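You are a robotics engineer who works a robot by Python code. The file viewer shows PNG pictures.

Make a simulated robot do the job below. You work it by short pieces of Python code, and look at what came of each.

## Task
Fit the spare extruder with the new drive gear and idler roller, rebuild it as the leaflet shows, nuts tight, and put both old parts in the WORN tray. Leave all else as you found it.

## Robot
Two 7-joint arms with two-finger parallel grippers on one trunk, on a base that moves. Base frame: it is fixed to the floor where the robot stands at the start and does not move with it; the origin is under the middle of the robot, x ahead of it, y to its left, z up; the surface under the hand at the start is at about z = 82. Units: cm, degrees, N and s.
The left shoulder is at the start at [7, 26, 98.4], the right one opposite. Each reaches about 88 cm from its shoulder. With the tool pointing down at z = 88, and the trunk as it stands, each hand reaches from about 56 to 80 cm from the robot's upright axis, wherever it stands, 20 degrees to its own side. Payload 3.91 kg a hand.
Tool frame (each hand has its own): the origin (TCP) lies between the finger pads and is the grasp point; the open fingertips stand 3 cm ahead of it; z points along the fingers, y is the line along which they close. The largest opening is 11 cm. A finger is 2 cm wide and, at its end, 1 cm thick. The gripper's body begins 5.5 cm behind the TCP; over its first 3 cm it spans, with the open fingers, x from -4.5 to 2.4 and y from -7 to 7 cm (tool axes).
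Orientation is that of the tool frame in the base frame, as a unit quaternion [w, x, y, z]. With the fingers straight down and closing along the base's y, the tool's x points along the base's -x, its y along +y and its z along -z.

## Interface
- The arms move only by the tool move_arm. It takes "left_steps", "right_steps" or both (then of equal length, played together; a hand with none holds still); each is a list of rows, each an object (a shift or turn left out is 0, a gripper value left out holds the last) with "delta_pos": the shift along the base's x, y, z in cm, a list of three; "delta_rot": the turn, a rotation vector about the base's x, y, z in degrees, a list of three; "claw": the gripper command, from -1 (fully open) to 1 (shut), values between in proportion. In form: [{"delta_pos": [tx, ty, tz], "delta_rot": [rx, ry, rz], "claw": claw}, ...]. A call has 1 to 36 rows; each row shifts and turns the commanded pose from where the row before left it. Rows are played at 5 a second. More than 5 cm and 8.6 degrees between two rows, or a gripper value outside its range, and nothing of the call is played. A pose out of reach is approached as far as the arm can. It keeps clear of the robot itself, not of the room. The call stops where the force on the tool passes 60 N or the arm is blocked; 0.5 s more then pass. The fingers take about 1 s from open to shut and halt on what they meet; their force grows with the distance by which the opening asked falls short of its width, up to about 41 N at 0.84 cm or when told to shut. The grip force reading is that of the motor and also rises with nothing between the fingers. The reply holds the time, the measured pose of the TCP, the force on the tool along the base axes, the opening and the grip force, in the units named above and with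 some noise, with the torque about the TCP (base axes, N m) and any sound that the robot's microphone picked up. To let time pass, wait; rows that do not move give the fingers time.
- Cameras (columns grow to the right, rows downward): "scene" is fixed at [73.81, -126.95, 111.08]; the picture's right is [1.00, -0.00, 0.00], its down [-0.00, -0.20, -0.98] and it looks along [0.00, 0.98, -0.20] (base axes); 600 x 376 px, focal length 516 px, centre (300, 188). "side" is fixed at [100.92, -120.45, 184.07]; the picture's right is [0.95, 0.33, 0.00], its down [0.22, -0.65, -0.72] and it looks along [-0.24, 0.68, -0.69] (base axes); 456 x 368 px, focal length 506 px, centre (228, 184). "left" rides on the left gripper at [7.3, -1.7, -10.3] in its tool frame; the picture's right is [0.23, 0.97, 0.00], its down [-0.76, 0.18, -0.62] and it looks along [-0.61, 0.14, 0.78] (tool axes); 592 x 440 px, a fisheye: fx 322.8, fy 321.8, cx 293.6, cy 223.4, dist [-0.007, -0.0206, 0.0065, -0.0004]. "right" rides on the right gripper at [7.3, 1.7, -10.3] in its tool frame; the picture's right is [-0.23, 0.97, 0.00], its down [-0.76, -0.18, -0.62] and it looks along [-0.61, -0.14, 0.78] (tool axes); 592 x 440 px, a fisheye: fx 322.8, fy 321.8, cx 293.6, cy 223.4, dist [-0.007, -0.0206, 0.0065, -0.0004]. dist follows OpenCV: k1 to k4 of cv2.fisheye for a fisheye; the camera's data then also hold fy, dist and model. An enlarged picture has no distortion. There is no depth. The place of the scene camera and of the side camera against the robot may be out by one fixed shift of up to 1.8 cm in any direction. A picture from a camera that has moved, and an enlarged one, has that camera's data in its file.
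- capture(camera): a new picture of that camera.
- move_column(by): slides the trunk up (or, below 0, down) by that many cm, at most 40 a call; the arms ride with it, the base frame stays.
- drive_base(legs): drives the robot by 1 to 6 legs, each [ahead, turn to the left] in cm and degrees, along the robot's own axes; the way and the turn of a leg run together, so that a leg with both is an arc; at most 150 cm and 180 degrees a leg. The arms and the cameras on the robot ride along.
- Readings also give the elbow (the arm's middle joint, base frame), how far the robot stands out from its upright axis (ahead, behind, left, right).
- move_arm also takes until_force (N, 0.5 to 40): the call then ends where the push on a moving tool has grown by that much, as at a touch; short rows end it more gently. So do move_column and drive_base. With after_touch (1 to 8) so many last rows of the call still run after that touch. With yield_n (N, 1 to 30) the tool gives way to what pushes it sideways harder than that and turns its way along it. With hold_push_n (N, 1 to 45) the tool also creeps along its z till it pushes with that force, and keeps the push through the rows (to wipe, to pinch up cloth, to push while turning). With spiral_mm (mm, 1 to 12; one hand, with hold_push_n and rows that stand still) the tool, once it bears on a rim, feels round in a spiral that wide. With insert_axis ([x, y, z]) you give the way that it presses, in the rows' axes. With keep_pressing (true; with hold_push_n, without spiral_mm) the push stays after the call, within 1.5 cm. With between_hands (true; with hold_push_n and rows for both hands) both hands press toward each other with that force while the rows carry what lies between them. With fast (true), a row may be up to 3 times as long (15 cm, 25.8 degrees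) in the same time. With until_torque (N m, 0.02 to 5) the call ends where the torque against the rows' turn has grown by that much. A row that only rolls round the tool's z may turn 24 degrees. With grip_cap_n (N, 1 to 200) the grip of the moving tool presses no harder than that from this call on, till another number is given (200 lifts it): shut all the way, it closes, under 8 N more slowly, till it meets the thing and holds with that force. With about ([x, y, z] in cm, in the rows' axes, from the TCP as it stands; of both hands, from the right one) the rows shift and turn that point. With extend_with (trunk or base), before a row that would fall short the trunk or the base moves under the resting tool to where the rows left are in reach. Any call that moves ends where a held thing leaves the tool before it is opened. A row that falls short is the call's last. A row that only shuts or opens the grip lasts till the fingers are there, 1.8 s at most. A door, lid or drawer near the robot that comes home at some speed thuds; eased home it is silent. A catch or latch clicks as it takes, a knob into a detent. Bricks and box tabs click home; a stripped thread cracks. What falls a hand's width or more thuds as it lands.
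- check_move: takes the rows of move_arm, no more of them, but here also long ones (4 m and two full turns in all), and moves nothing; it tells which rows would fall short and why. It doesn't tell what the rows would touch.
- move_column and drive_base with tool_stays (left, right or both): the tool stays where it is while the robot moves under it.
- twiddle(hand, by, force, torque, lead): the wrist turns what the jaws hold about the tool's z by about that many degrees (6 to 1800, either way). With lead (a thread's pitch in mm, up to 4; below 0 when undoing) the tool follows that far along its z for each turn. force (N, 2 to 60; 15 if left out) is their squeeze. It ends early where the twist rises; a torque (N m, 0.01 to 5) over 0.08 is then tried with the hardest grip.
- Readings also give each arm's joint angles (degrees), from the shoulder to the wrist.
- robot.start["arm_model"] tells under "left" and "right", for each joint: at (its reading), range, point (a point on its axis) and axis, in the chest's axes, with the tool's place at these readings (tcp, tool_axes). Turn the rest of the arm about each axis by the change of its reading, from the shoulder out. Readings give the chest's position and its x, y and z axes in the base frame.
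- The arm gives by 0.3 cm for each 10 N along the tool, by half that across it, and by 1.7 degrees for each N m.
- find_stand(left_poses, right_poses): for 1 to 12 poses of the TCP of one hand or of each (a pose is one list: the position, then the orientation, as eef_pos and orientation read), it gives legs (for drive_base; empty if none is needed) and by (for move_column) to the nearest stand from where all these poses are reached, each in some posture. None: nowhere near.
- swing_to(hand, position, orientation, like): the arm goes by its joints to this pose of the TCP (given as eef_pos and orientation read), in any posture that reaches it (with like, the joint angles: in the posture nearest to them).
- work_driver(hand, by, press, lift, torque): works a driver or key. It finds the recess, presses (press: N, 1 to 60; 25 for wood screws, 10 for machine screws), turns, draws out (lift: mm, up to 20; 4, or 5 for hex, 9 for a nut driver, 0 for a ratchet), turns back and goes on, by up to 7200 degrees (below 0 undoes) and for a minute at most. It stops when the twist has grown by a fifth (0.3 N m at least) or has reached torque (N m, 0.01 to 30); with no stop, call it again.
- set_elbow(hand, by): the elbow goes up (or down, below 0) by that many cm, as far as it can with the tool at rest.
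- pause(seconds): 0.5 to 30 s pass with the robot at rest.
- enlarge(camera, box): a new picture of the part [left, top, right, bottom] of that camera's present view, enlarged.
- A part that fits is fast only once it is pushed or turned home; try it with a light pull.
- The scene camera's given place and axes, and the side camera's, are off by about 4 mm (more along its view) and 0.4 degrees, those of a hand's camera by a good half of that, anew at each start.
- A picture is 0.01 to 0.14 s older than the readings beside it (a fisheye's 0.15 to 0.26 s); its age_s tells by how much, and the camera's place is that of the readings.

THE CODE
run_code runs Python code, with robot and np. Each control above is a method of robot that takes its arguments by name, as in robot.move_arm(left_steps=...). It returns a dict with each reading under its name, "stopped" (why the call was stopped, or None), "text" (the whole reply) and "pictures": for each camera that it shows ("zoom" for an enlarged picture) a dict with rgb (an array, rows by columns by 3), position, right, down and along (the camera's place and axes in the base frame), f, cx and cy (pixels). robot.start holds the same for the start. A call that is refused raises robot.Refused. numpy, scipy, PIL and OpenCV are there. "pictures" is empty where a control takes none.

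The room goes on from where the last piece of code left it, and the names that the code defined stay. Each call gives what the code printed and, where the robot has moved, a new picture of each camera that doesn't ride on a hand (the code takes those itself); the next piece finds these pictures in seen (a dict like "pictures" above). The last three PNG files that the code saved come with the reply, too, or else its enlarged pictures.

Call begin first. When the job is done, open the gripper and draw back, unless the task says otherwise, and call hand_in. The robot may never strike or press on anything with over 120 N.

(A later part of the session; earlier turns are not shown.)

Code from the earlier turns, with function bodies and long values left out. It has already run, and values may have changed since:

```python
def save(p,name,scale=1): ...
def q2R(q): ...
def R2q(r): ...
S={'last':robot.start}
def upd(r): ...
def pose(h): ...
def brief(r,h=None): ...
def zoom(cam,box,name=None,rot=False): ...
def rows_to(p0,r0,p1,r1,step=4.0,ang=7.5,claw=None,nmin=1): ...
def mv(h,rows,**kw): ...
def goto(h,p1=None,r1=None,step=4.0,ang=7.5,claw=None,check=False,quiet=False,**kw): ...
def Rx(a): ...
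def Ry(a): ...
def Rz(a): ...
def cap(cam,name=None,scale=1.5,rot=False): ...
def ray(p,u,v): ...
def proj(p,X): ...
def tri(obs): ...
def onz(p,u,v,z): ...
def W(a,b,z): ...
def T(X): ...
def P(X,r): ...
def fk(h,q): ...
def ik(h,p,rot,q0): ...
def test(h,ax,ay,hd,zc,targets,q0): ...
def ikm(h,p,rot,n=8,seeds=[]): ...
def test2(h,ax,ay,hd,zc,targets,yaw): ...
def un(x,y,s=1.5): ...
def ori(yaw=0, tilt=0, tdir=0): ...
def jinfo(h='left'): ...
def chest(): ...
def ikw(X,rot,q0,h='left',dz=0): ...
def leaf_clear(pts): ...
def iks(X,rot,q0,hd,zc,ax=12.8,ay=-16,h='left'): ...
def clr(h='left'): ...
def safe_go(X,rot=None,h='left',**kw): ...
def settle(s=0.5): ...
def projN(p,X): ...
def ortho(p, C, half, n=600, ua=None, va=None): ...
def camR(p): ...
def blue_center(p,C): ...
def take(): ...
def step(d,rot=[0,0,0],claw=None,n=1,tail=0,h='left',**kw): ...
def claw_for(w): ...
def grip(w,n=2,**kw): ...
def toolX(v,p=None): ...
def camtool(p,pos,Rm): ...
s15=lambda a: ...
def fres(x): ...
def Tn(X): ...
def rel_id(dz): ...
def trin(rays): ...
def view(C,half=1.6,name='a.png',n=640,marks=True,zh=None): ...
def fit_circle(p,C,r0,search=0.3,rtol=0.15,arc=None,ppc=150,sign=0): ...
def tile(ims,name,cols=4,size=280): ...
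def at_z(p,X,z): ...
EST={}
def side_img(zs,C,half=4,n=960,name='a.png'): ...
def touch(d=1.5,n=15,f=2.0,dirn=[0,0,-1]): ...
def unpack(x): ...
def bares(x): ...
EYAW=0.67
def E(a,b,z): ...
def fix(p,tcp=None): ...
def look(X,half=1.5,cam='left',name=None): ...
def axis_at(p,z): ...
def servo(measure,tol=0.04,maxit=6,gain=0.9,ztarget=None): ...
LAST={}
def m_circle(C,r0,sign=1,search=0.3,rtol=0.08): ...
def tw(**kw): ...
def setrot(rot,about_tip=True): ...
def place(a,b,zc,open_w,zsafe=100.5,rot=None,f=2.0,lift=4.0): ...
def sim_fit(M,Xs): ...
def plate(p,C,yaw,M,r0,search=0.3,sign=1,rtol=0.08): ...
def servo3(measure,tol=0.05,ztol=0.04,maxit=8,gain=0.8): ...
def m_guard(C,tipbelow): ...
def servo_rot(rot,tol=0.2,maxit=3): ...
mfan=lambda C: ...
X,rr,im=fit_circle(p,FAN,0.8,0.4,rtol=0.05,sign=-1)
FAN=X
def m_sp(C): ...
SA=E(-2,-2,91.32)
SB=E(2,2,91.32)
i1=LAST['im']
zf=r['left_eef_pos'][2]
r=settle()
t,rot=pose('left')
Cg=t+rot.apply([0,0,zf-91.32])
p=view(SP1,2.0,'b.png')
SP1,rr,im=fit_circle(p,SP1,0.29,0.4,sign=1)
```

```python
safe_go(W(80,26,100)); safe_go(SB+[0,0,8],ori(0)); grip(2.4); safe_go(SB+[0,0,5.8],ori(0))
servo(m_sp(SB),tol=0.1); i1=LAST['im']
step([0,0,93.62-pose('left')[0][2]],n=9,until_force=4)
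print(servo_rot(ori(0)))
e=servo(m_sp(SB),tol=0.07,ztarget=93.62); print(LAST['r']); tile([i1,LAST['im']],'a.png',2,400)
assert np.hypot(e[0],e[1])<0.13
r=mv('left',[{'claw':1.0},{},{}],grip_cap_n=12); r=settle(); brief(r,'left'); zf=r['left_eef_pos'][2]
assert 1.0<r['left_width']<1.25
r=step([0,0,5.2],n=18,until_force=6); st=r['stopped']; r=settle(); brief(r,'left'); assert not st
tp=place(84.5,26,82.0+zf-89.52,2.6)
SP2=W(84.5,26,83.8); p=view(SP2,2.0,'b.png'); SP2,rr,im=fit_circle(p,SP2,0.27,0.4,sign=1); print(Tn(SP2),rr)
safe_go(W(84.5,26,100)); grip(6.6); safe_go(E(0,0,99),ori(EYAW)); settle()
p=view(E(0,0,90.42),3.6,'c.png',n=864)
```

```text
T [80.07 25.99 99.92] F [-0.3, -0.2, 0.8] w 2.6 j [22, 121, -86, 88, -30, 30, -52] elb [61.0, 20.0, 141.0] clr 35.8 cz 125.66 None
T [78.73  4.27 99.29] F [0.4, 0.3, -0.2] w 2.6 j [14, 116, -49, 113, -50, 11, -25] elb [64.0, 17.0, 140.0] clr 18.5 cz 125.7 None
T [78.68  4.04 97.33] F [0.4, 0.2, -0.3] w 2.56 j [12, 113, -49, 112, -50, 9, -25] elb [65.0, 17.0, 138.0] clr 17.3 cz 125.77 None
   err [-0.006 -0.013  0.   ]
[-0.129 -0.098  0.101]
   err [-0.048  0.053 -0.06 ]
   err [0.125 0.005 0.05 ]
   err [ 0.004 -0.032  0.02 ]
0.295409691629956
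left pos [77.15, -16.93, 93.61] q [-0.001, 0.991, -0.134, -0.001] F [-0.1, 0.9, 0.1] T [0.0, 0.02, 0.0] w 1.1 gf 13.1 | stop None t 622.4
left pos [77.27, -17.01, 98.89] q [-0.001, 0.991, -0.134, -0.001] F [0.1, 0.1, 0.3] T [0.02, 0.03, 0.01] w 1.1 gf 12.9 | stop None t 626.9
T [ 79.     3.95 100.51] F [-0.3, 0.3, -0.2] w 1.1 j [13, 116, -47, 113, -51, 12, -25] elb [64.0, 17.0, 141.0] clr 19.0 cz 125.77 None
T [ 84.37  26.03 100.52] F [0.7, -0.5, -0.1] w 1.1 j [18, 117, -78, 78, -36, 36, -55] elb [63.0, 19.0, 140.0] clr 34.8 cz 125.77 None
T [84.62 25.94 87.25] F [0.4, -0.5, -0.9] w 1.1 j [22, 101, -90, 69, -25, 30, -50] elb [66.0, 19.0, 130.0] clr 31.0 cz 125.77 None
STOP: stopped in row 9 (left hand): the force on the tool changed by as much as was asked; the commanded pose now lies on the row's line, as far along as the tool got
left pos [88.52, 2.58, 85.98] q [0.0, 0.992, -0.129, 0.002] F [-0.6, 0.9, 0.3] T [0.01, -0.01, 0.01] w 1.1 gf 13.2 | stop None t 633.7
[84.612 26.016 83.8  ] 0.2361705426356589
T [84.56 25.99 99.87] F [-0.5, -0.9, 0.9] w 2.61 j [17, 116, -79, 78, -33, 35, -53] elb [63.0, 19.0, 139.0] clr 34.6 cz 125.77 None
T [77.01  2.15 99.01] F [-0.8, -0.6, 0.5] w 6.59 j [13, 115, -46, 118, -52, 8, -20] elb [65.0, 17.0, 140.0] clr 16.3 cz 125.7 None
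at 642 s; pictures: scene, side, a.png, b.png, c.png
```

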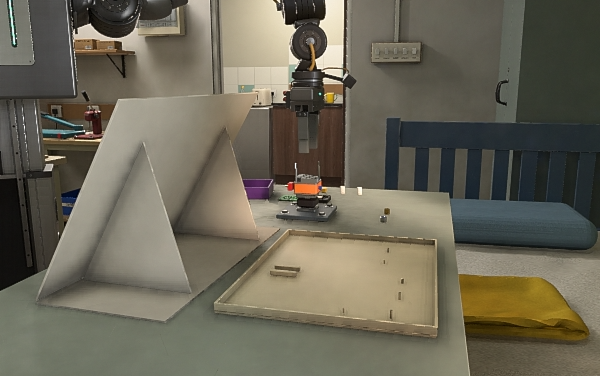

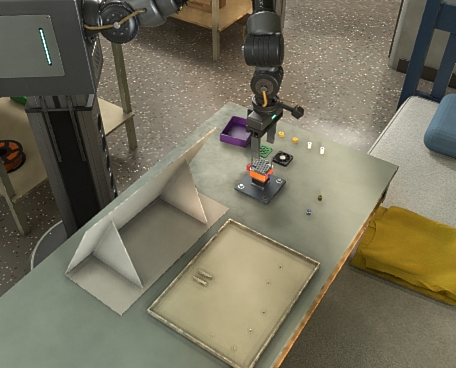

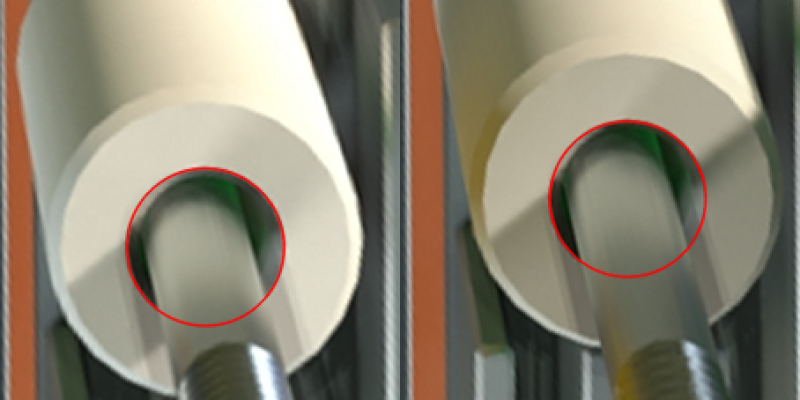

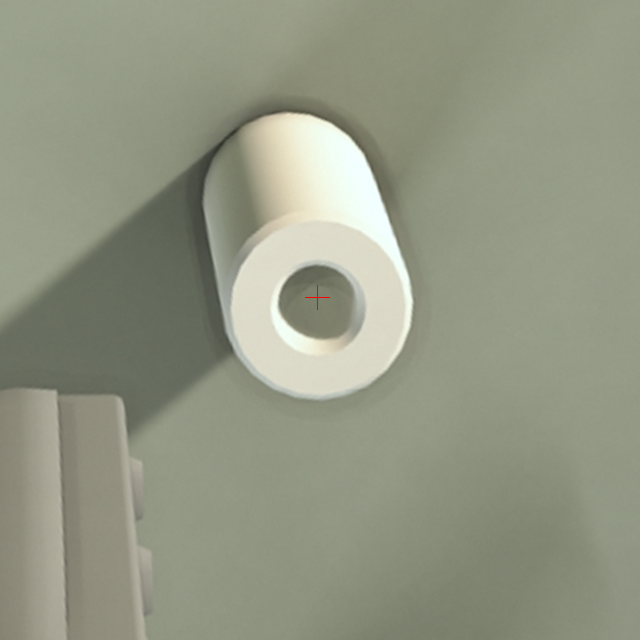

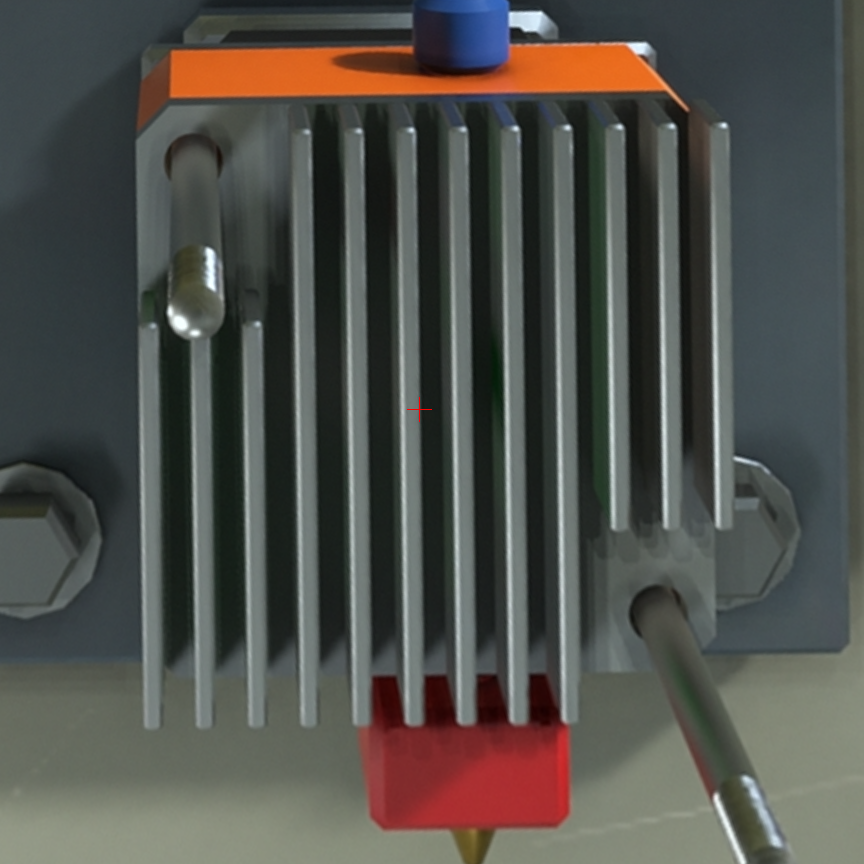

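```python
HM=[(2,2),(-2,-2)]
def m_holes(C,tipbelow,r0=0.25,yaw=None,sign=0,usez=True,search=0.3):
    def m():
        p=look(C,3.4); X,ang,res=plate(p,C,EYAW if yaw is None else yaw,HM,r0,sign=sign,search=search,rtol=0.1); t,rot=p['tcp']
        LAST['note']='X %s yaw %.2f k %.4f r %s'%(Tn(X),ang,LAST['k'],np.round(LAST['rs'],3))
        if not usez: X=LAST['X0']
        LAST['X']=X; LAST['ang']=ang
        return X-[0,0,tipbelow]-(t+rot.apply([0,0,3]))
    return m
C=E(0,0,89.52)
safe_go(E(0,0,95.5),ori(EYAW)); settle()
e=m_holes(C,0.1)(); print(Tn(e),LAST['note']); tile(LAST['ims'],'a.png',2,400)
```

```text
T [76.8   2.02 95.53] F [-0.5, -0.2, -0.1] w 6.59 j [12, 110, -48, 116, -50, 4, -20] elb [66.0, 17.0, 137.0] clr 14.6 cz 125.71 None
[ 0.071 -0.041 -3.158] X [76.919  2.068 89.6  ] yaw 0.85 k 1.0048 r [0.258 0.258]
at 643 s; pictures: scene, side, a.png
```

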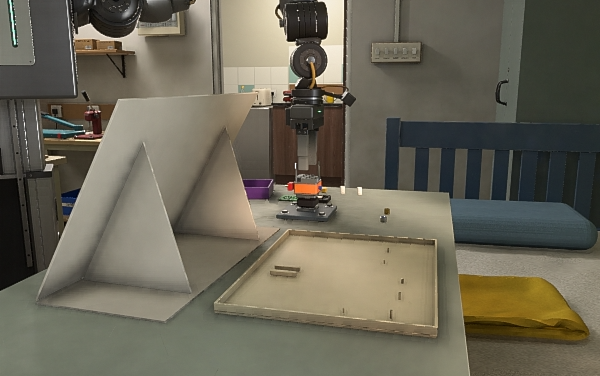

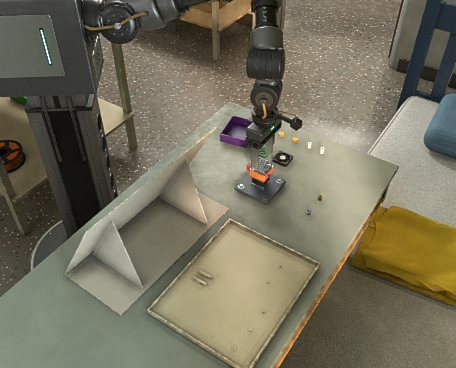

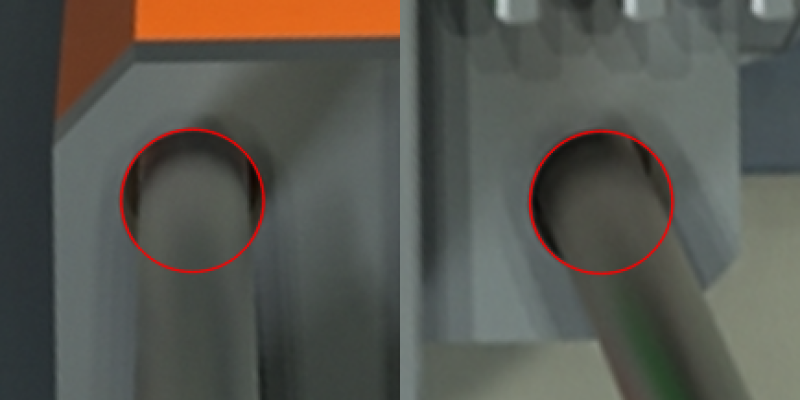

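```python
step(e+[0,0,0.1],n=8,until_force=4)
print(servo_rot(ori(EYAW)))
e=servo3(m_holes(C,0.1),tol=0.07,ztol=0.06); tile(LAST['ims'],'a.png',2,300)
assert np.linalg.norm(e)<0.15
r=mv('left',[{'claw':1.0},{},{}],grip_cap_n=18); r=settle(); brief(r,'left'); zf=r['left_eef_pos'][2]
r=step([0,0,0.7],n=3,until_force=6); r=settle(); brief(r,'left')
zs=look(W(77,0,91),4,'scene','b.png')
```

```text
[0.029 0.227 0.188]
   err [-0.031  0.095 -0.025] X [76.83   1.873 89.575] yaw 0.92 k 1.0041 r [0.258 0.258]
   err [0.073 0.021 0.015] X [76.835  2.01  89.575] yaw 0.95 k 1.0041 r [0.262 0.258]
   err [0.068 0.024 0.012] X [76.827  2.023 89.572] yaw 0.94 k 1.0038 r [0.262 0.258]
   err [-0.046 -0.     0.011] X [76.813  2.015 89.491] yaw 0.94 k 0.9978 r [0.258 0.255]
left pos [74.72, -18.35, 92.24] q [0.0, 0.992, -0.125, -0.003] F [-0.1, 0.1, 0.3] T [-0.02, 0.02, 0.01] w 4.92 gf 15.3 | stop None t 653.0
left pos [74.8, -18.29, 93.12] q [0.0, 0.992, -0.125, -0.003] F [0.6, 0.0, 0.1] T [0.03, -0.01, 0.0] w 4.92 gf 15.5 | stop None t 654.6
at 655 s; pictures: scene, side, a.png, b.png
```

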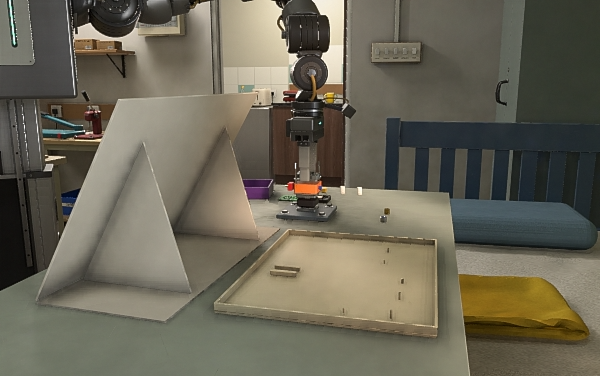

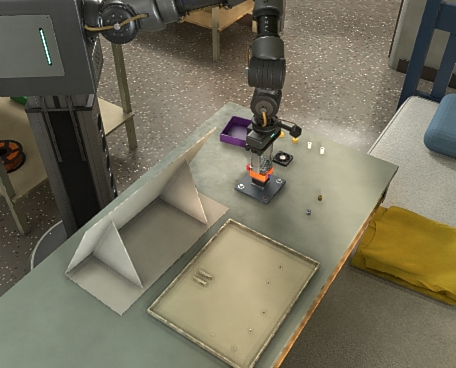

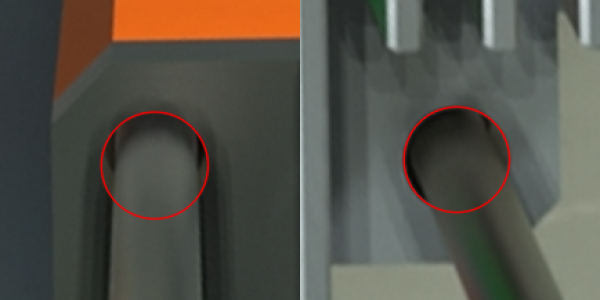

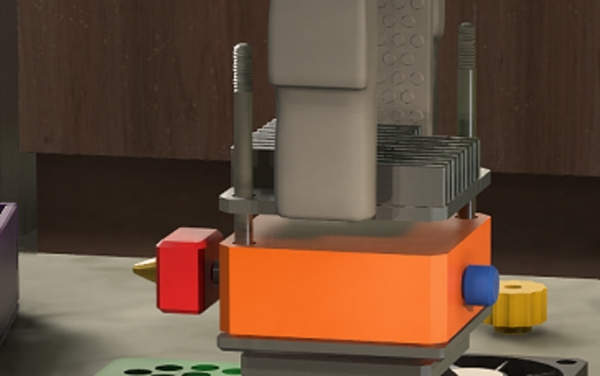

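```python
r=step([0,0,5.5],n=20,until_force=6); st=r['stopped']; r=settle(); brief(r,'left'); assert not st
t,rot=pose('left'); Cg=t+rot.apply([0,0,2.9]); p=view(Cg,3.4,'a.png',n=816)
tp=place(83,16,85.15,6.4,rot=ori(EYAW))
SINK=W(83,16,82.3); e=m_holes(SINK,0,search=0.4)(); print(LAST['note']); SINK=LAST['X']; p=view(SINK,3.4,'b.png')
safe_go(W(83,16,100)); grip(6.6); safe_go(E(0,0,98),ori(EYAW)); settle()
p=view(E(-0.5,0,89.22),4.5,'c.png',n=900); HOUS_REF=p['o']
```

```text
left pos [74.83, -18.36, 98.77] q [0.0, 0.992, -0.125, -0.003] F [0.1, -0.3, 0.3] T [-0.02, 0.03, 0.0] w 4.92 gf 15.6 | stop None t 659.5
T [ 76.83   2.02 100.57] F [1.2, -0.6, -0.1] w 4.92 j [14, 116, -45, 118, -53, 10, -20] elb [64.0, 17.0, 140.0] clr 17.2 cz 125.7 None
T [ 83.03  16.01 100.27] F [-1.2, 0.6, -0.5] w 4.92 j [16, 118, -65, 94, -43, 24, -43] elb [63.0, 18.0, 141.0] clr 30.4 cz 125.7 None
T [83.09 16.1  86.07] F [-0.1, -0.2, 0.0] w 4.92 j [16, 102, -74, 85, -32, 15, -43] elb [67.0, 18.0, 130.0] clr 27.0 cz 125.7 None
STOP: stopped in row 9 (left hand): the force on the tool changed by as much as was asked; the commanded pose now lies on the row's line, as far along as the tool got
left pos [84.46, -6.4, 85.09] q [0.003, 0.992, -0.125, 0.003] F [0.2, 0.1, 0.6] T [0.01, 0.0, 0.01] w 4.92 gf 14.7 | stop None t 666.6
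X [83.113 16.135 82.279] yaw 0.86 k 0.9988 r [0.255 0.255]
T [82.98 16.02 99.9 ] F [0.0, 0.3, 0.7] w 6.44 j [16, 118, -66, 95, -41, 24, -42] elb [63.0, 18.0, 141.0] clr 30.1 cz 125.7 None
T [76.96  2.26 98.11] F [-0.1, 0.4, 0.4] w 6.65 j [12, 113, -46, 117, -51, 7, -20] elb [65.0, 17.0, 139.0] clr 15.7 cz 125.71 None
at 673 s; pictures: scene, side, a.png, b.png, c.png
```

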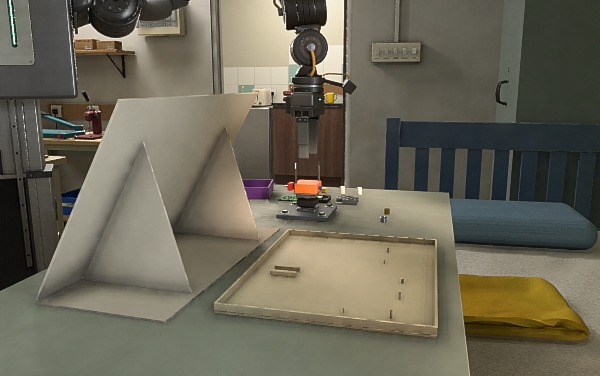

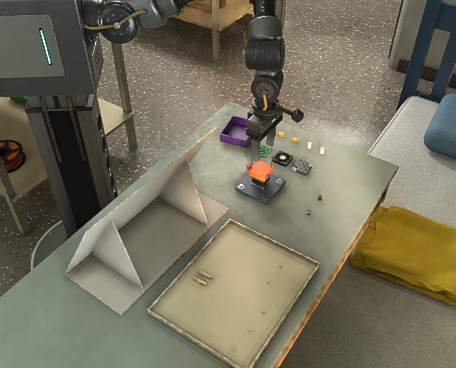

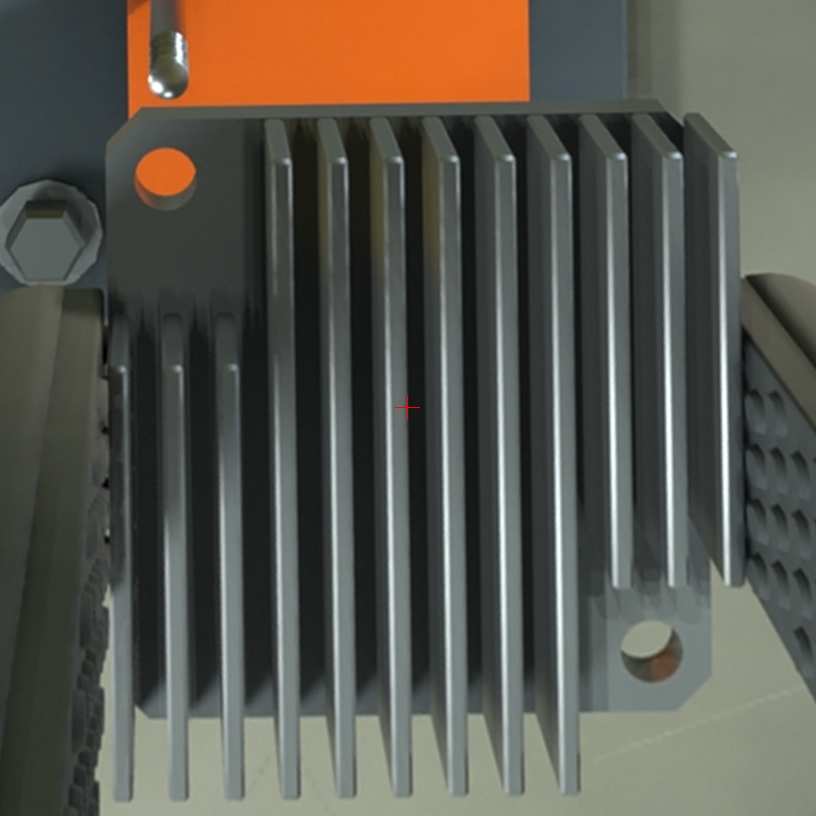

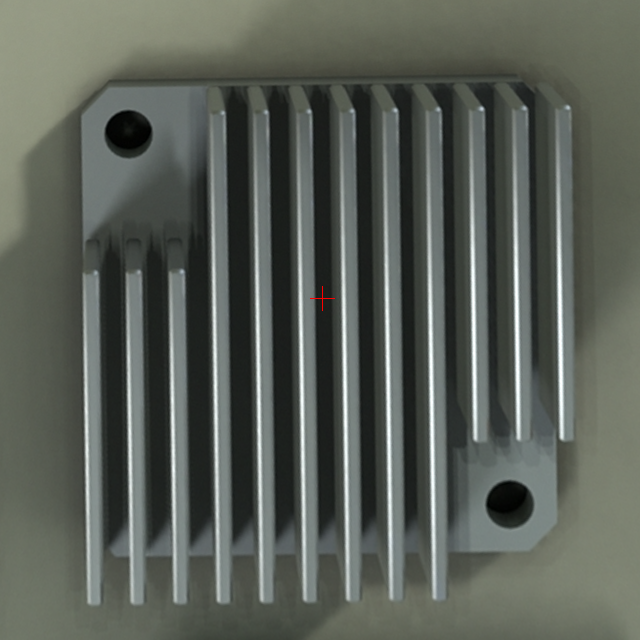

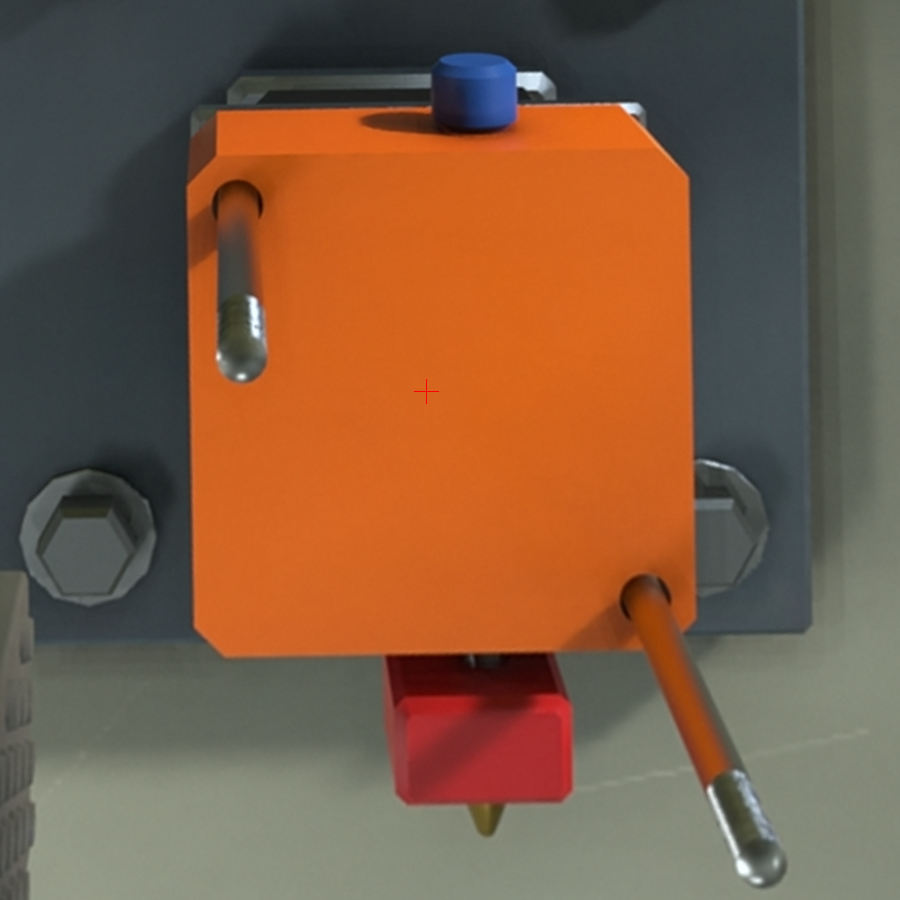

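```python
C=E(0,0,89.22)
safe_go(E(0,0,94.5),ori(EYAW)); settle()
e=m_holes(C,1.3)(); print(Tn(e),LAST['note'])
step(e+[0,0,0.1],n=8,until_force=4)
print(servo_rot(ori(EYAW)))
e=servo3(m_holes(C,1.3),tol=0.06,ztol=0.12); tile(LAST['ims'],'a.png',2,300)
assert np.linalg.norm(e)<0.18
r=mv('left',[{'claw':1.0},{},{}],grip_cap_n=20); r=settle(); brief(r,'left'); zf=r['left_eef_pos'][2]
r=step([0,0,2.0],n=8,until_force=6); r=settle(); brief(r,'left')
zs=look(W(77,0,90),4,'scene','b.png')
```

```text
T [77.03  1.88 94.3 ] F [1.1, -0.3, 0.3] w 6.65 j [11, 109, -48, 115, -50, 3, -21] elb [66.0, 17.0, 136.0] clr 13.9 cz 125.56 None
[ 0.132  0.152 -3.636] X [77.006  2.06  89.137] yaw 0.95 k 0.9948 r [0.255 0.255]
[ 0.099 -0.128  0.075]
   err [ 0.142  0.124 -0.047] X [76.951  2.117 89.171] yaw 0.96 k 0.9961 r [0.255 0.255]
   err [-0.044 -0.035 -0.04 ] X [76.828  1.997 89.168] yaw 0.95 k 0.9958 r [0.255 0.255]
left pos [74.69, -18.33, 90.85] q [0.001, 0.992, -0.128, -0.001] F [-0.9, -0.1, 0.4] T [0.01, -0.02, 0.0] w 4.93 gf 19.8 | stop None t 680.9
left pos [74.71, -18.28, 92.93] q [0.001, 0.992, -0.128, -0.001] F [0.4, 0.3, -0.3] T [0.01, -0.02, 0.0] w 4.93 gf 19.7 | stop None t 683.5
at 684 s; pictures: scene, side, a.png, b.png
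```

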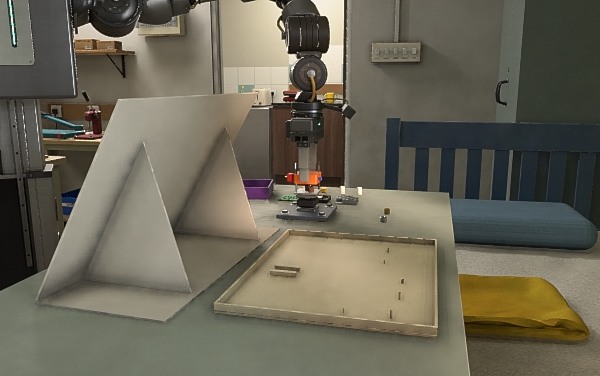

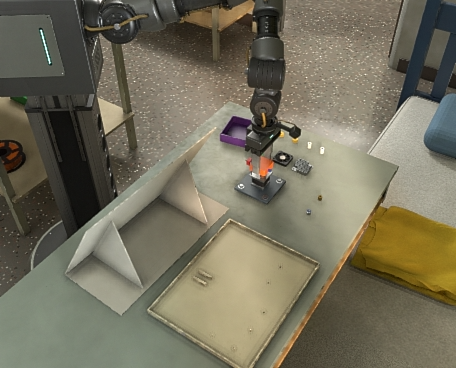

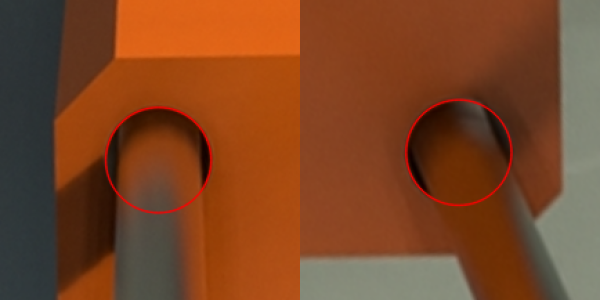

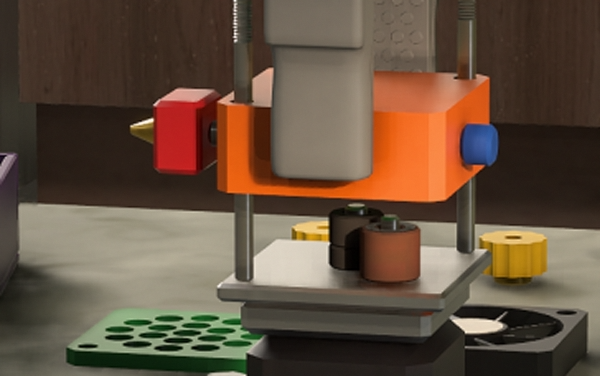

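```python
r=step([0,0,6.0],n=22,until_force=6); st=r['stopped']; r=settle(); brief(r,'left'); assert not st
t,rot=pose('left'); Cg=t+rot.apply([0,0,1.7]); p=view(Cg,3.6,'a.png',n=720)
X,ang,res=plate(p,Cg,EYAW,HM,0.255,sign=1); t,rot=p['tcp']; print('in tool',rot.inv().apply(X-t),ang,LAST['k'])
tp=place(91.8,16,85.55,6.4,rot=ori(EYAW))
HOUS=W(91.8,16,83.9); e=m_holes(HOUS,0,search=0.4)(); print(LAST['note']); HOUS=LAST['X']; p=view(HOUS,4.8,'b.png')
safe_go(W(91.8,16,100)); safe_go(E(0,0,98),ori(EYAW)); settle()
p=view(E(0,0,88.5),3.2,'c.png',n=896); OLD_REF=p
```

```text
left pos [74.72, -18.41, 98.89] q [0.001, 0.992, -0.128, -0.001] F [-0.3, 0.4, -1.0] T [0.02, 0.01, -0.01] w 4.93 gf 19.5 | stop None t 688.9
in tool [-0.07   0.01   1.711] 0.8838967364674276 1.00180583666995
T [ 76.94   1.83 100.53] F [-0.4, 1.0, -0.7] w 4.93 j [13, 116, -45, 118, -53, 10, -20] elb [65.0, 17.0, 140.0] clr 16.8 cz 125.58 None
T [ 91.79  16.19 100.21] F [0.2, -0.2, -0.4] w 4.93 j [-5, 110, -42, 68, -51, 34, -54] elb [68.0, 14.0, 136.0] clr 31.4 cz 125.59 None
T [91.84 15.91 86.68] F [0.2, 0.0, 0.0] w 4.93 j [-50, 98, -6, 60, -40, 30, -50] elb [71.0, 13.0, 126.0] clr 26.2 cz 125.59 None
STOP: stopped in row 11 (left hand): the force on the tool changed by as much as was asked; the commanded pose now lies on the row's line, as far along as the tool got
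left pos [92.74, -8.89, 85.53] q [-0.001, 0.992, -0.128, -0.001] F [-0.4, -0.3, 0.1] T [0.0, 0.03, 0.01] w 4.93 gf 19.2 | stop None t 695.9
X [91.726 15.863 83.938] yaw 0.91 k 1.0023 r [0.252 0.255]
T [91.91 15.97 99.99] F [0.2, -0.3, -0.6] w 6.38 j [-6, 109, -40, 68, -51, 34, -53] elb [68.0, 14.0, 136.0] clr 31.2 cz 125.77 None
T [76.68  1.87 98.07] F [-0.2, 0.6, -0.4] w 6.38 j [14, 113, -47, 118, -52, 6, -20] elb [65.0, 17.0, 139.0] clr 15.3 cz 125.78 None
at 702 s; pictures: scene, side, a.png, b.png, c.png
```

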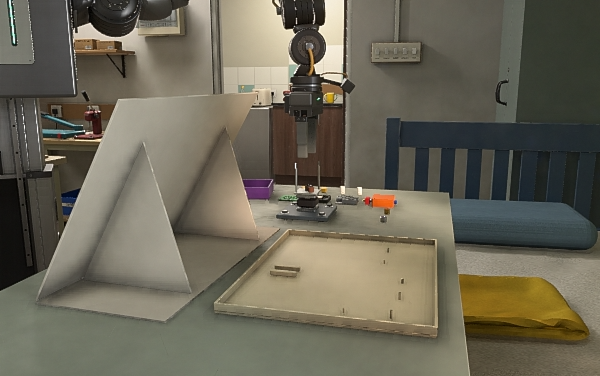

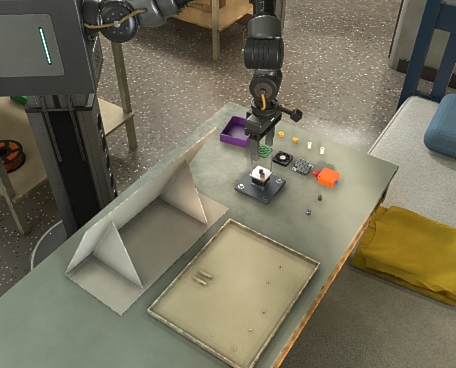

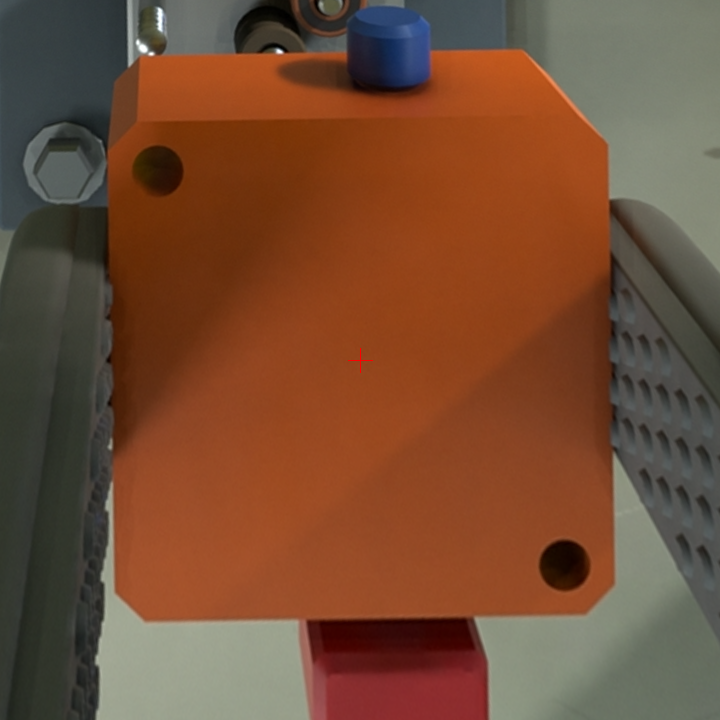

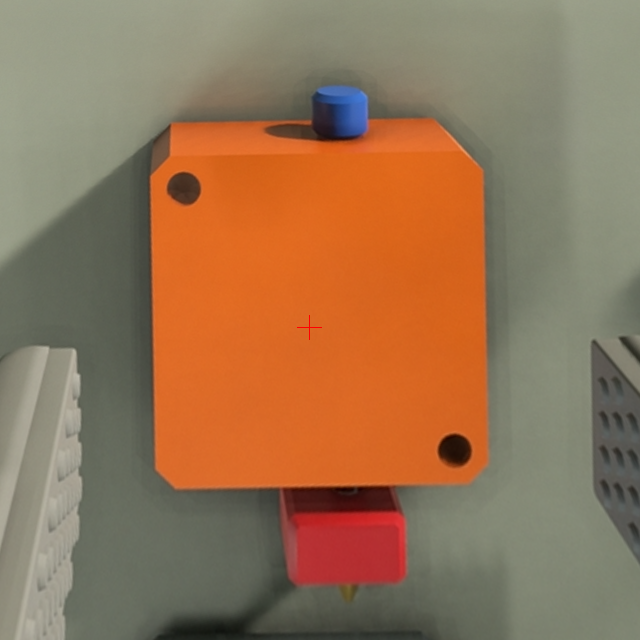

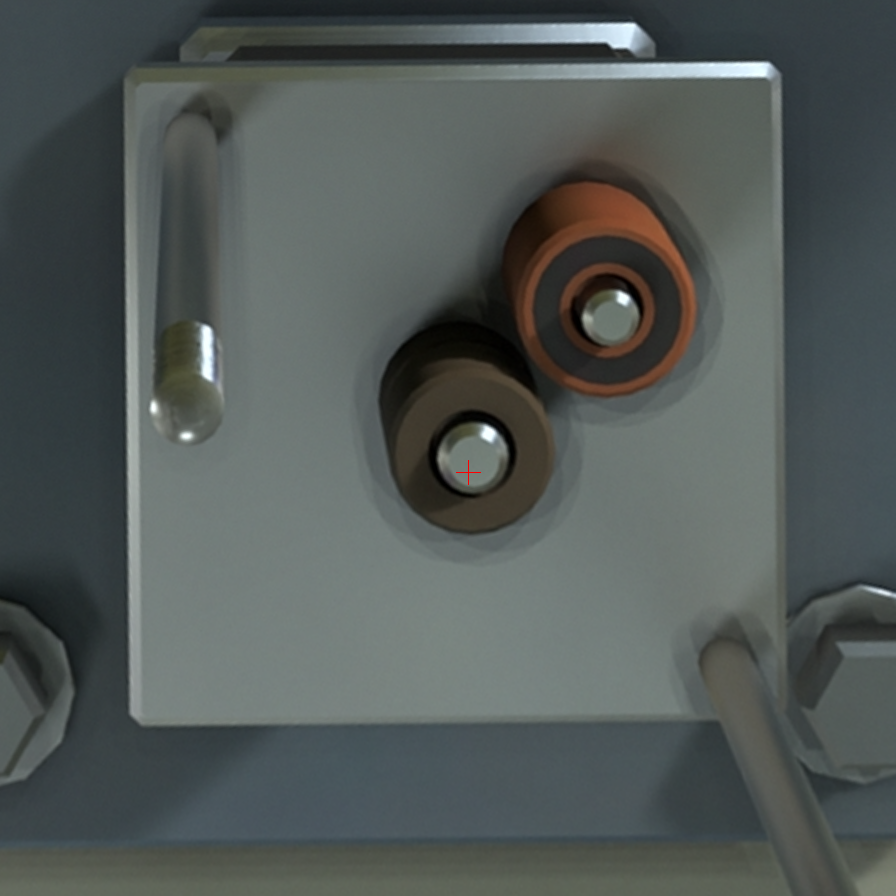

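```python
zs=look(W(77,2,90.5),4.6,'scene')
f=side_img(zs,W(77.5,2.0,91.2),4.0,name='a.png')
SG=E(0,0,88.6); SI=E(1,-1,88.6)
sv=[OLD_REF]
for yaw in [60,120,-45]:
    safe_go(E(0,0,98),ori(yaw)); settle(); sv.append(look(E(0,0,90),4.5))
ims=[]
for nm,C,r0,sg in [('gearshaft',SG,0.25,-1),('idlshaft',SI,0.2,-1),('oldgear',E(0,0,88.45),0.3,1),('oldidl',E(1,-1,88.4),0.54,0)]:
    rays=[]
    for q in sv:
        X,rr,im=fit_circle(q,C,r0,0.3,rtol=0.08,sign=sg); ims.append(im); rays.append((q['position'],X-q['position']))
    EST[nm],res=trin(rays); print(nm,Tn(EST[nm]),res,rr)
tile(ims,'b.png',4,220)
```

```text
T [76.94  2.08 98.06] F [-0.8, -0.9, 0.3] w 6.38 j [18, 111, -48, 117, -56, 6, 39] elb [65.0, 18.0, 137.0] clr 15.6 cz 125.78 None
T [77.    2.15 97.92] F [-1.0, 0.0, -1.2] w 6.38 j [22, 110, -50, 116, -59, 5, 98] elb [65.0, 19.0, 136.0] clr 15.4 cz 125.78 None
T [76.85  2.01 97.93] F [0.3, -0.2, -0.3] w 6.38 j [10, 114, -46, 118, -49, 6, -65] elb [65.0, 17.0, 139.0] clr 15.3 cz 125.78 None
gearshaft [76.907  2.005 88.715] [0.11, 0.07, 0.09, 0.04] 0.25333333333333335
idlshaft [77.906  1.03  88.718] [0.11, 0.07, 0.09, 0.05] 0.20073366834170855
oldgear [76.906  2.002 88.644] [0.11, 0.07, 0.09, 0.04] 0.3160344827586207
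oldidl [77.903  1.029 88.547] [0.11, 0.07, 0.09, 0.05] 0.5402679611650486
at 713 s; pictures: scene, side, a.png, b.png
```

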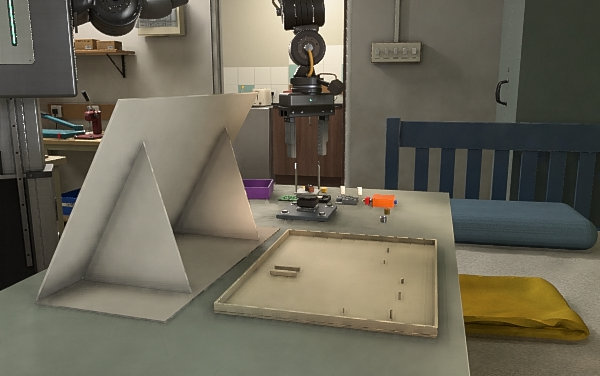

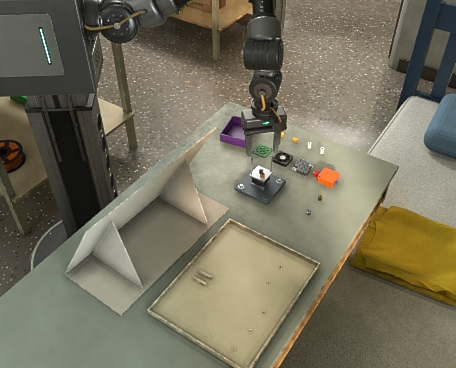

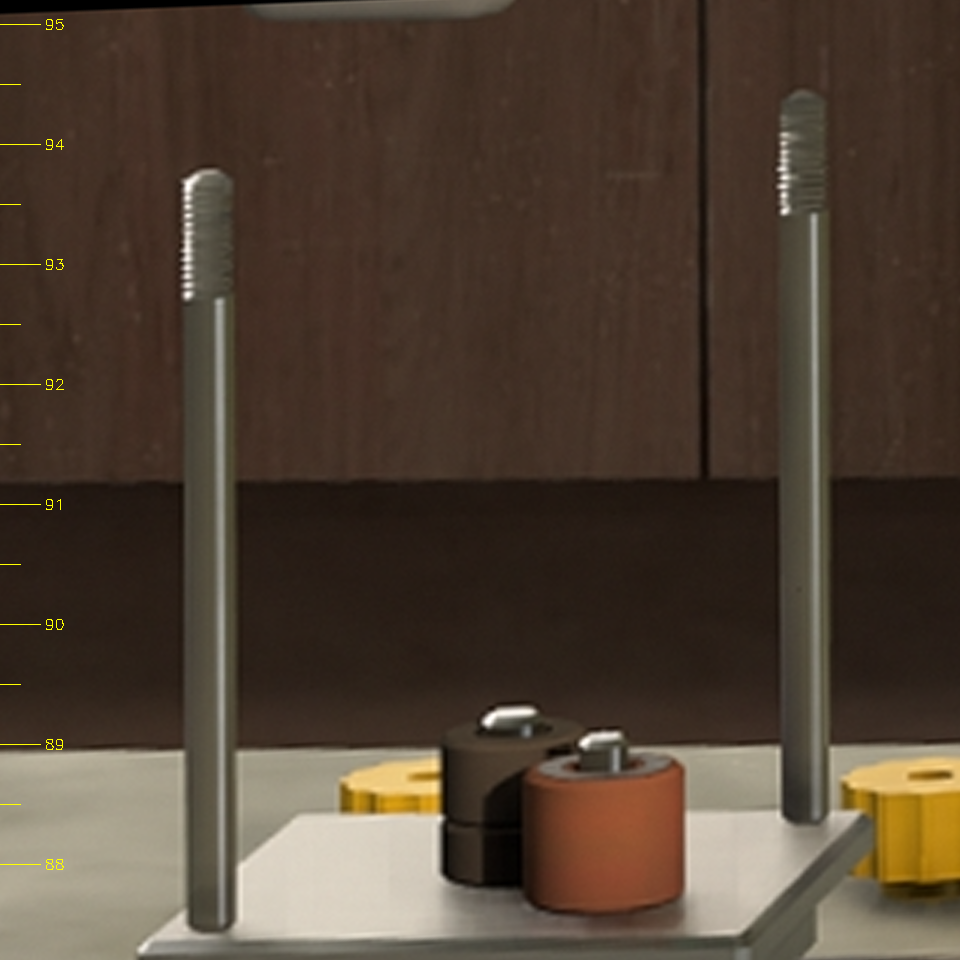

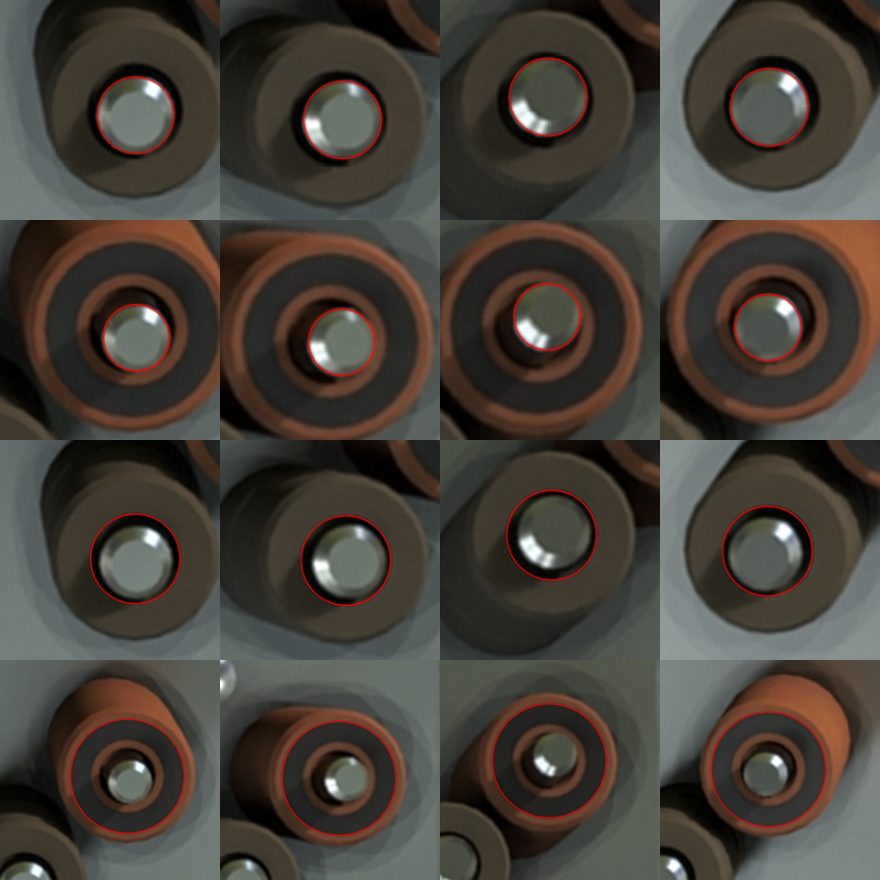

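```python
ZP=87.32
def m_off(C,r0,off,sign=0,search=0.3,rtol=0.06):
    base=m_circle(C,r0,sign=sign,search=search,rtol=rtol)
    def m():
        e=base(); t,rot=LAST['p']['tcp']; return e-rot.apply([off,0,0])
    return m
OI=E(1,-1,88.42); R45=ori(-45+EYAW); XI=R45.apply([1,0,0])
grip(2.4)
safe_go(OI+0.3*XI+[0,0,9],R45)
servo(m_off(OI,0.54,-0.3),tol=0.1)
step([0,0,92.5-pose('left')[0][2]],n=12,until_force=3)
print(servo_rot(R45))
servo(m_off(OI,0.54,-0.3),tol=0.1)
r=step([0,0,90.6-pose('left')[0][2]],n=8,until_force=3)
e=servo(m_off(OI,0.54,-0.3),tol=0.07,ztarget=90.6); brief(S['last'],'left')
p=view(OI,2.5,'a.png')
```

```text
T [78.05  0.88 97.43] F [0.3, 0.4, 0.9] w 2.37 j [8, 112, -41, 115, -52, 7, -65] elb [66.0, 16.0, 138.0] clr 14.9 cz 125.69 None
   err [ 0.021 -0.038  0.   ]
[-0.213 -0.142 -0.14 ]
   err [ 0.03  -0.031  0.   ]
   err [-0.019  0.061  0.   ]
left pos [75.55, -19.88, 90.6] q [0.004, 0.868, -0.496, -0.001] F [0.3, -0.4, -0.3] T [0.0, 0.01, 0.01] w 2.37 gf 0.2 | stop None t 724.6
at 725 s; pictures: scene, side, a.png
```

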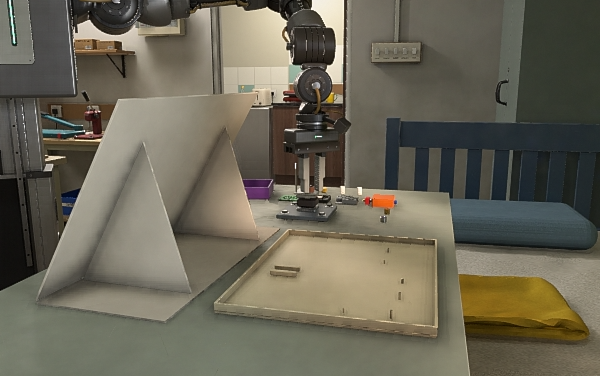

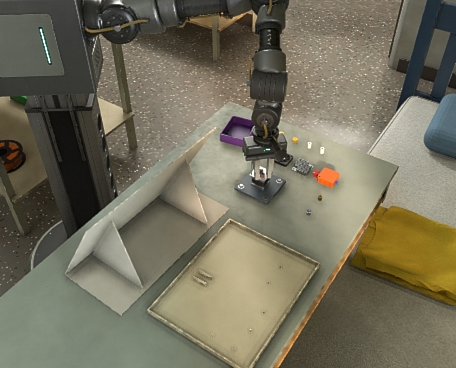

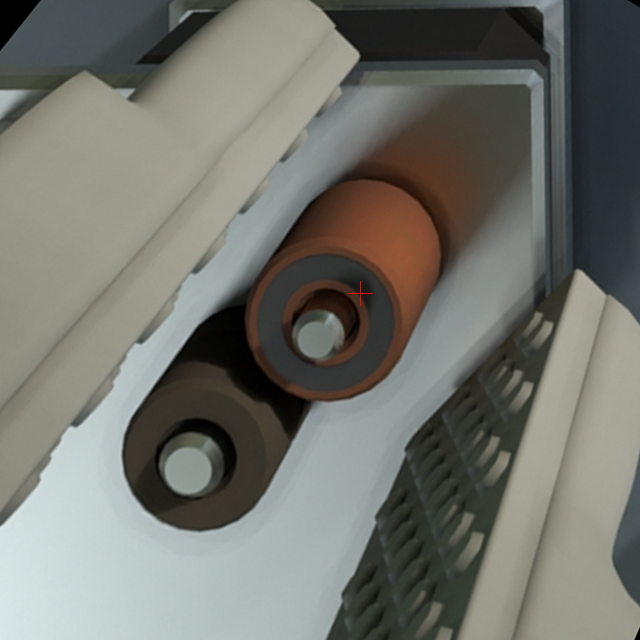

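```python
r=mv('left',[{'claw':1.0},{},{}],grip_cap_n=15); r=settle(); brief(r,'left'); zf=r['left_eef_pos'][2]
assert 1.05<r['left_width']<1.4
r=step([0,0,2.0],n=8,until_force=6); st=r['stopped']; assert not st
r=step([0,0,7.0],n=14,until_force=6); st=r['stopped']; r=settle(); brief(r,'left'); assert not st
safe_go(W(70,15,99.5),ori(0))
safe_go(W(57.7,21,96),ori(0)); settle()
p=view(W(57.7,21,82.4),7,'a.png',n=700); pl=cap('left','b.png',1.5)
```

```text
left pos [75.56, -19.87, 90.58] q [0.003, 0.868, -0.497, 0.0] F [2.6, 0.4, 0.5] T [0.03, -0.04, -0.01] w 1.19 gf 12.5 | stop None t 726.9
left pos [75.48, -19.82, 99.65] q [0.003, 0.868, -0.496, -0.001] F [-0.7, 0.5, -0.3] T [0.01, -0.01, -0.02] w 1.19 gf 12.9 | stop None t 732.9
T [69.74 14.92 99.28] F [-0.5, 0.4, -0.5] w 1.19 j [28, 128, -82, 122, -34, 7, -38] elb [56.0, 22.0, 144.0] clr 26.3 cz 125.84 None
T [58.07 20.98 96.28] F [0.2, -0.8, 0.6] w 1.19 j [38, 136, -111, 130, -23, -2, -53] elb [50.0, 25.0, 144.0] clr 33.4 cz 125.48 None
at 736 s; pictures: scene, side, a.png, b.png
```

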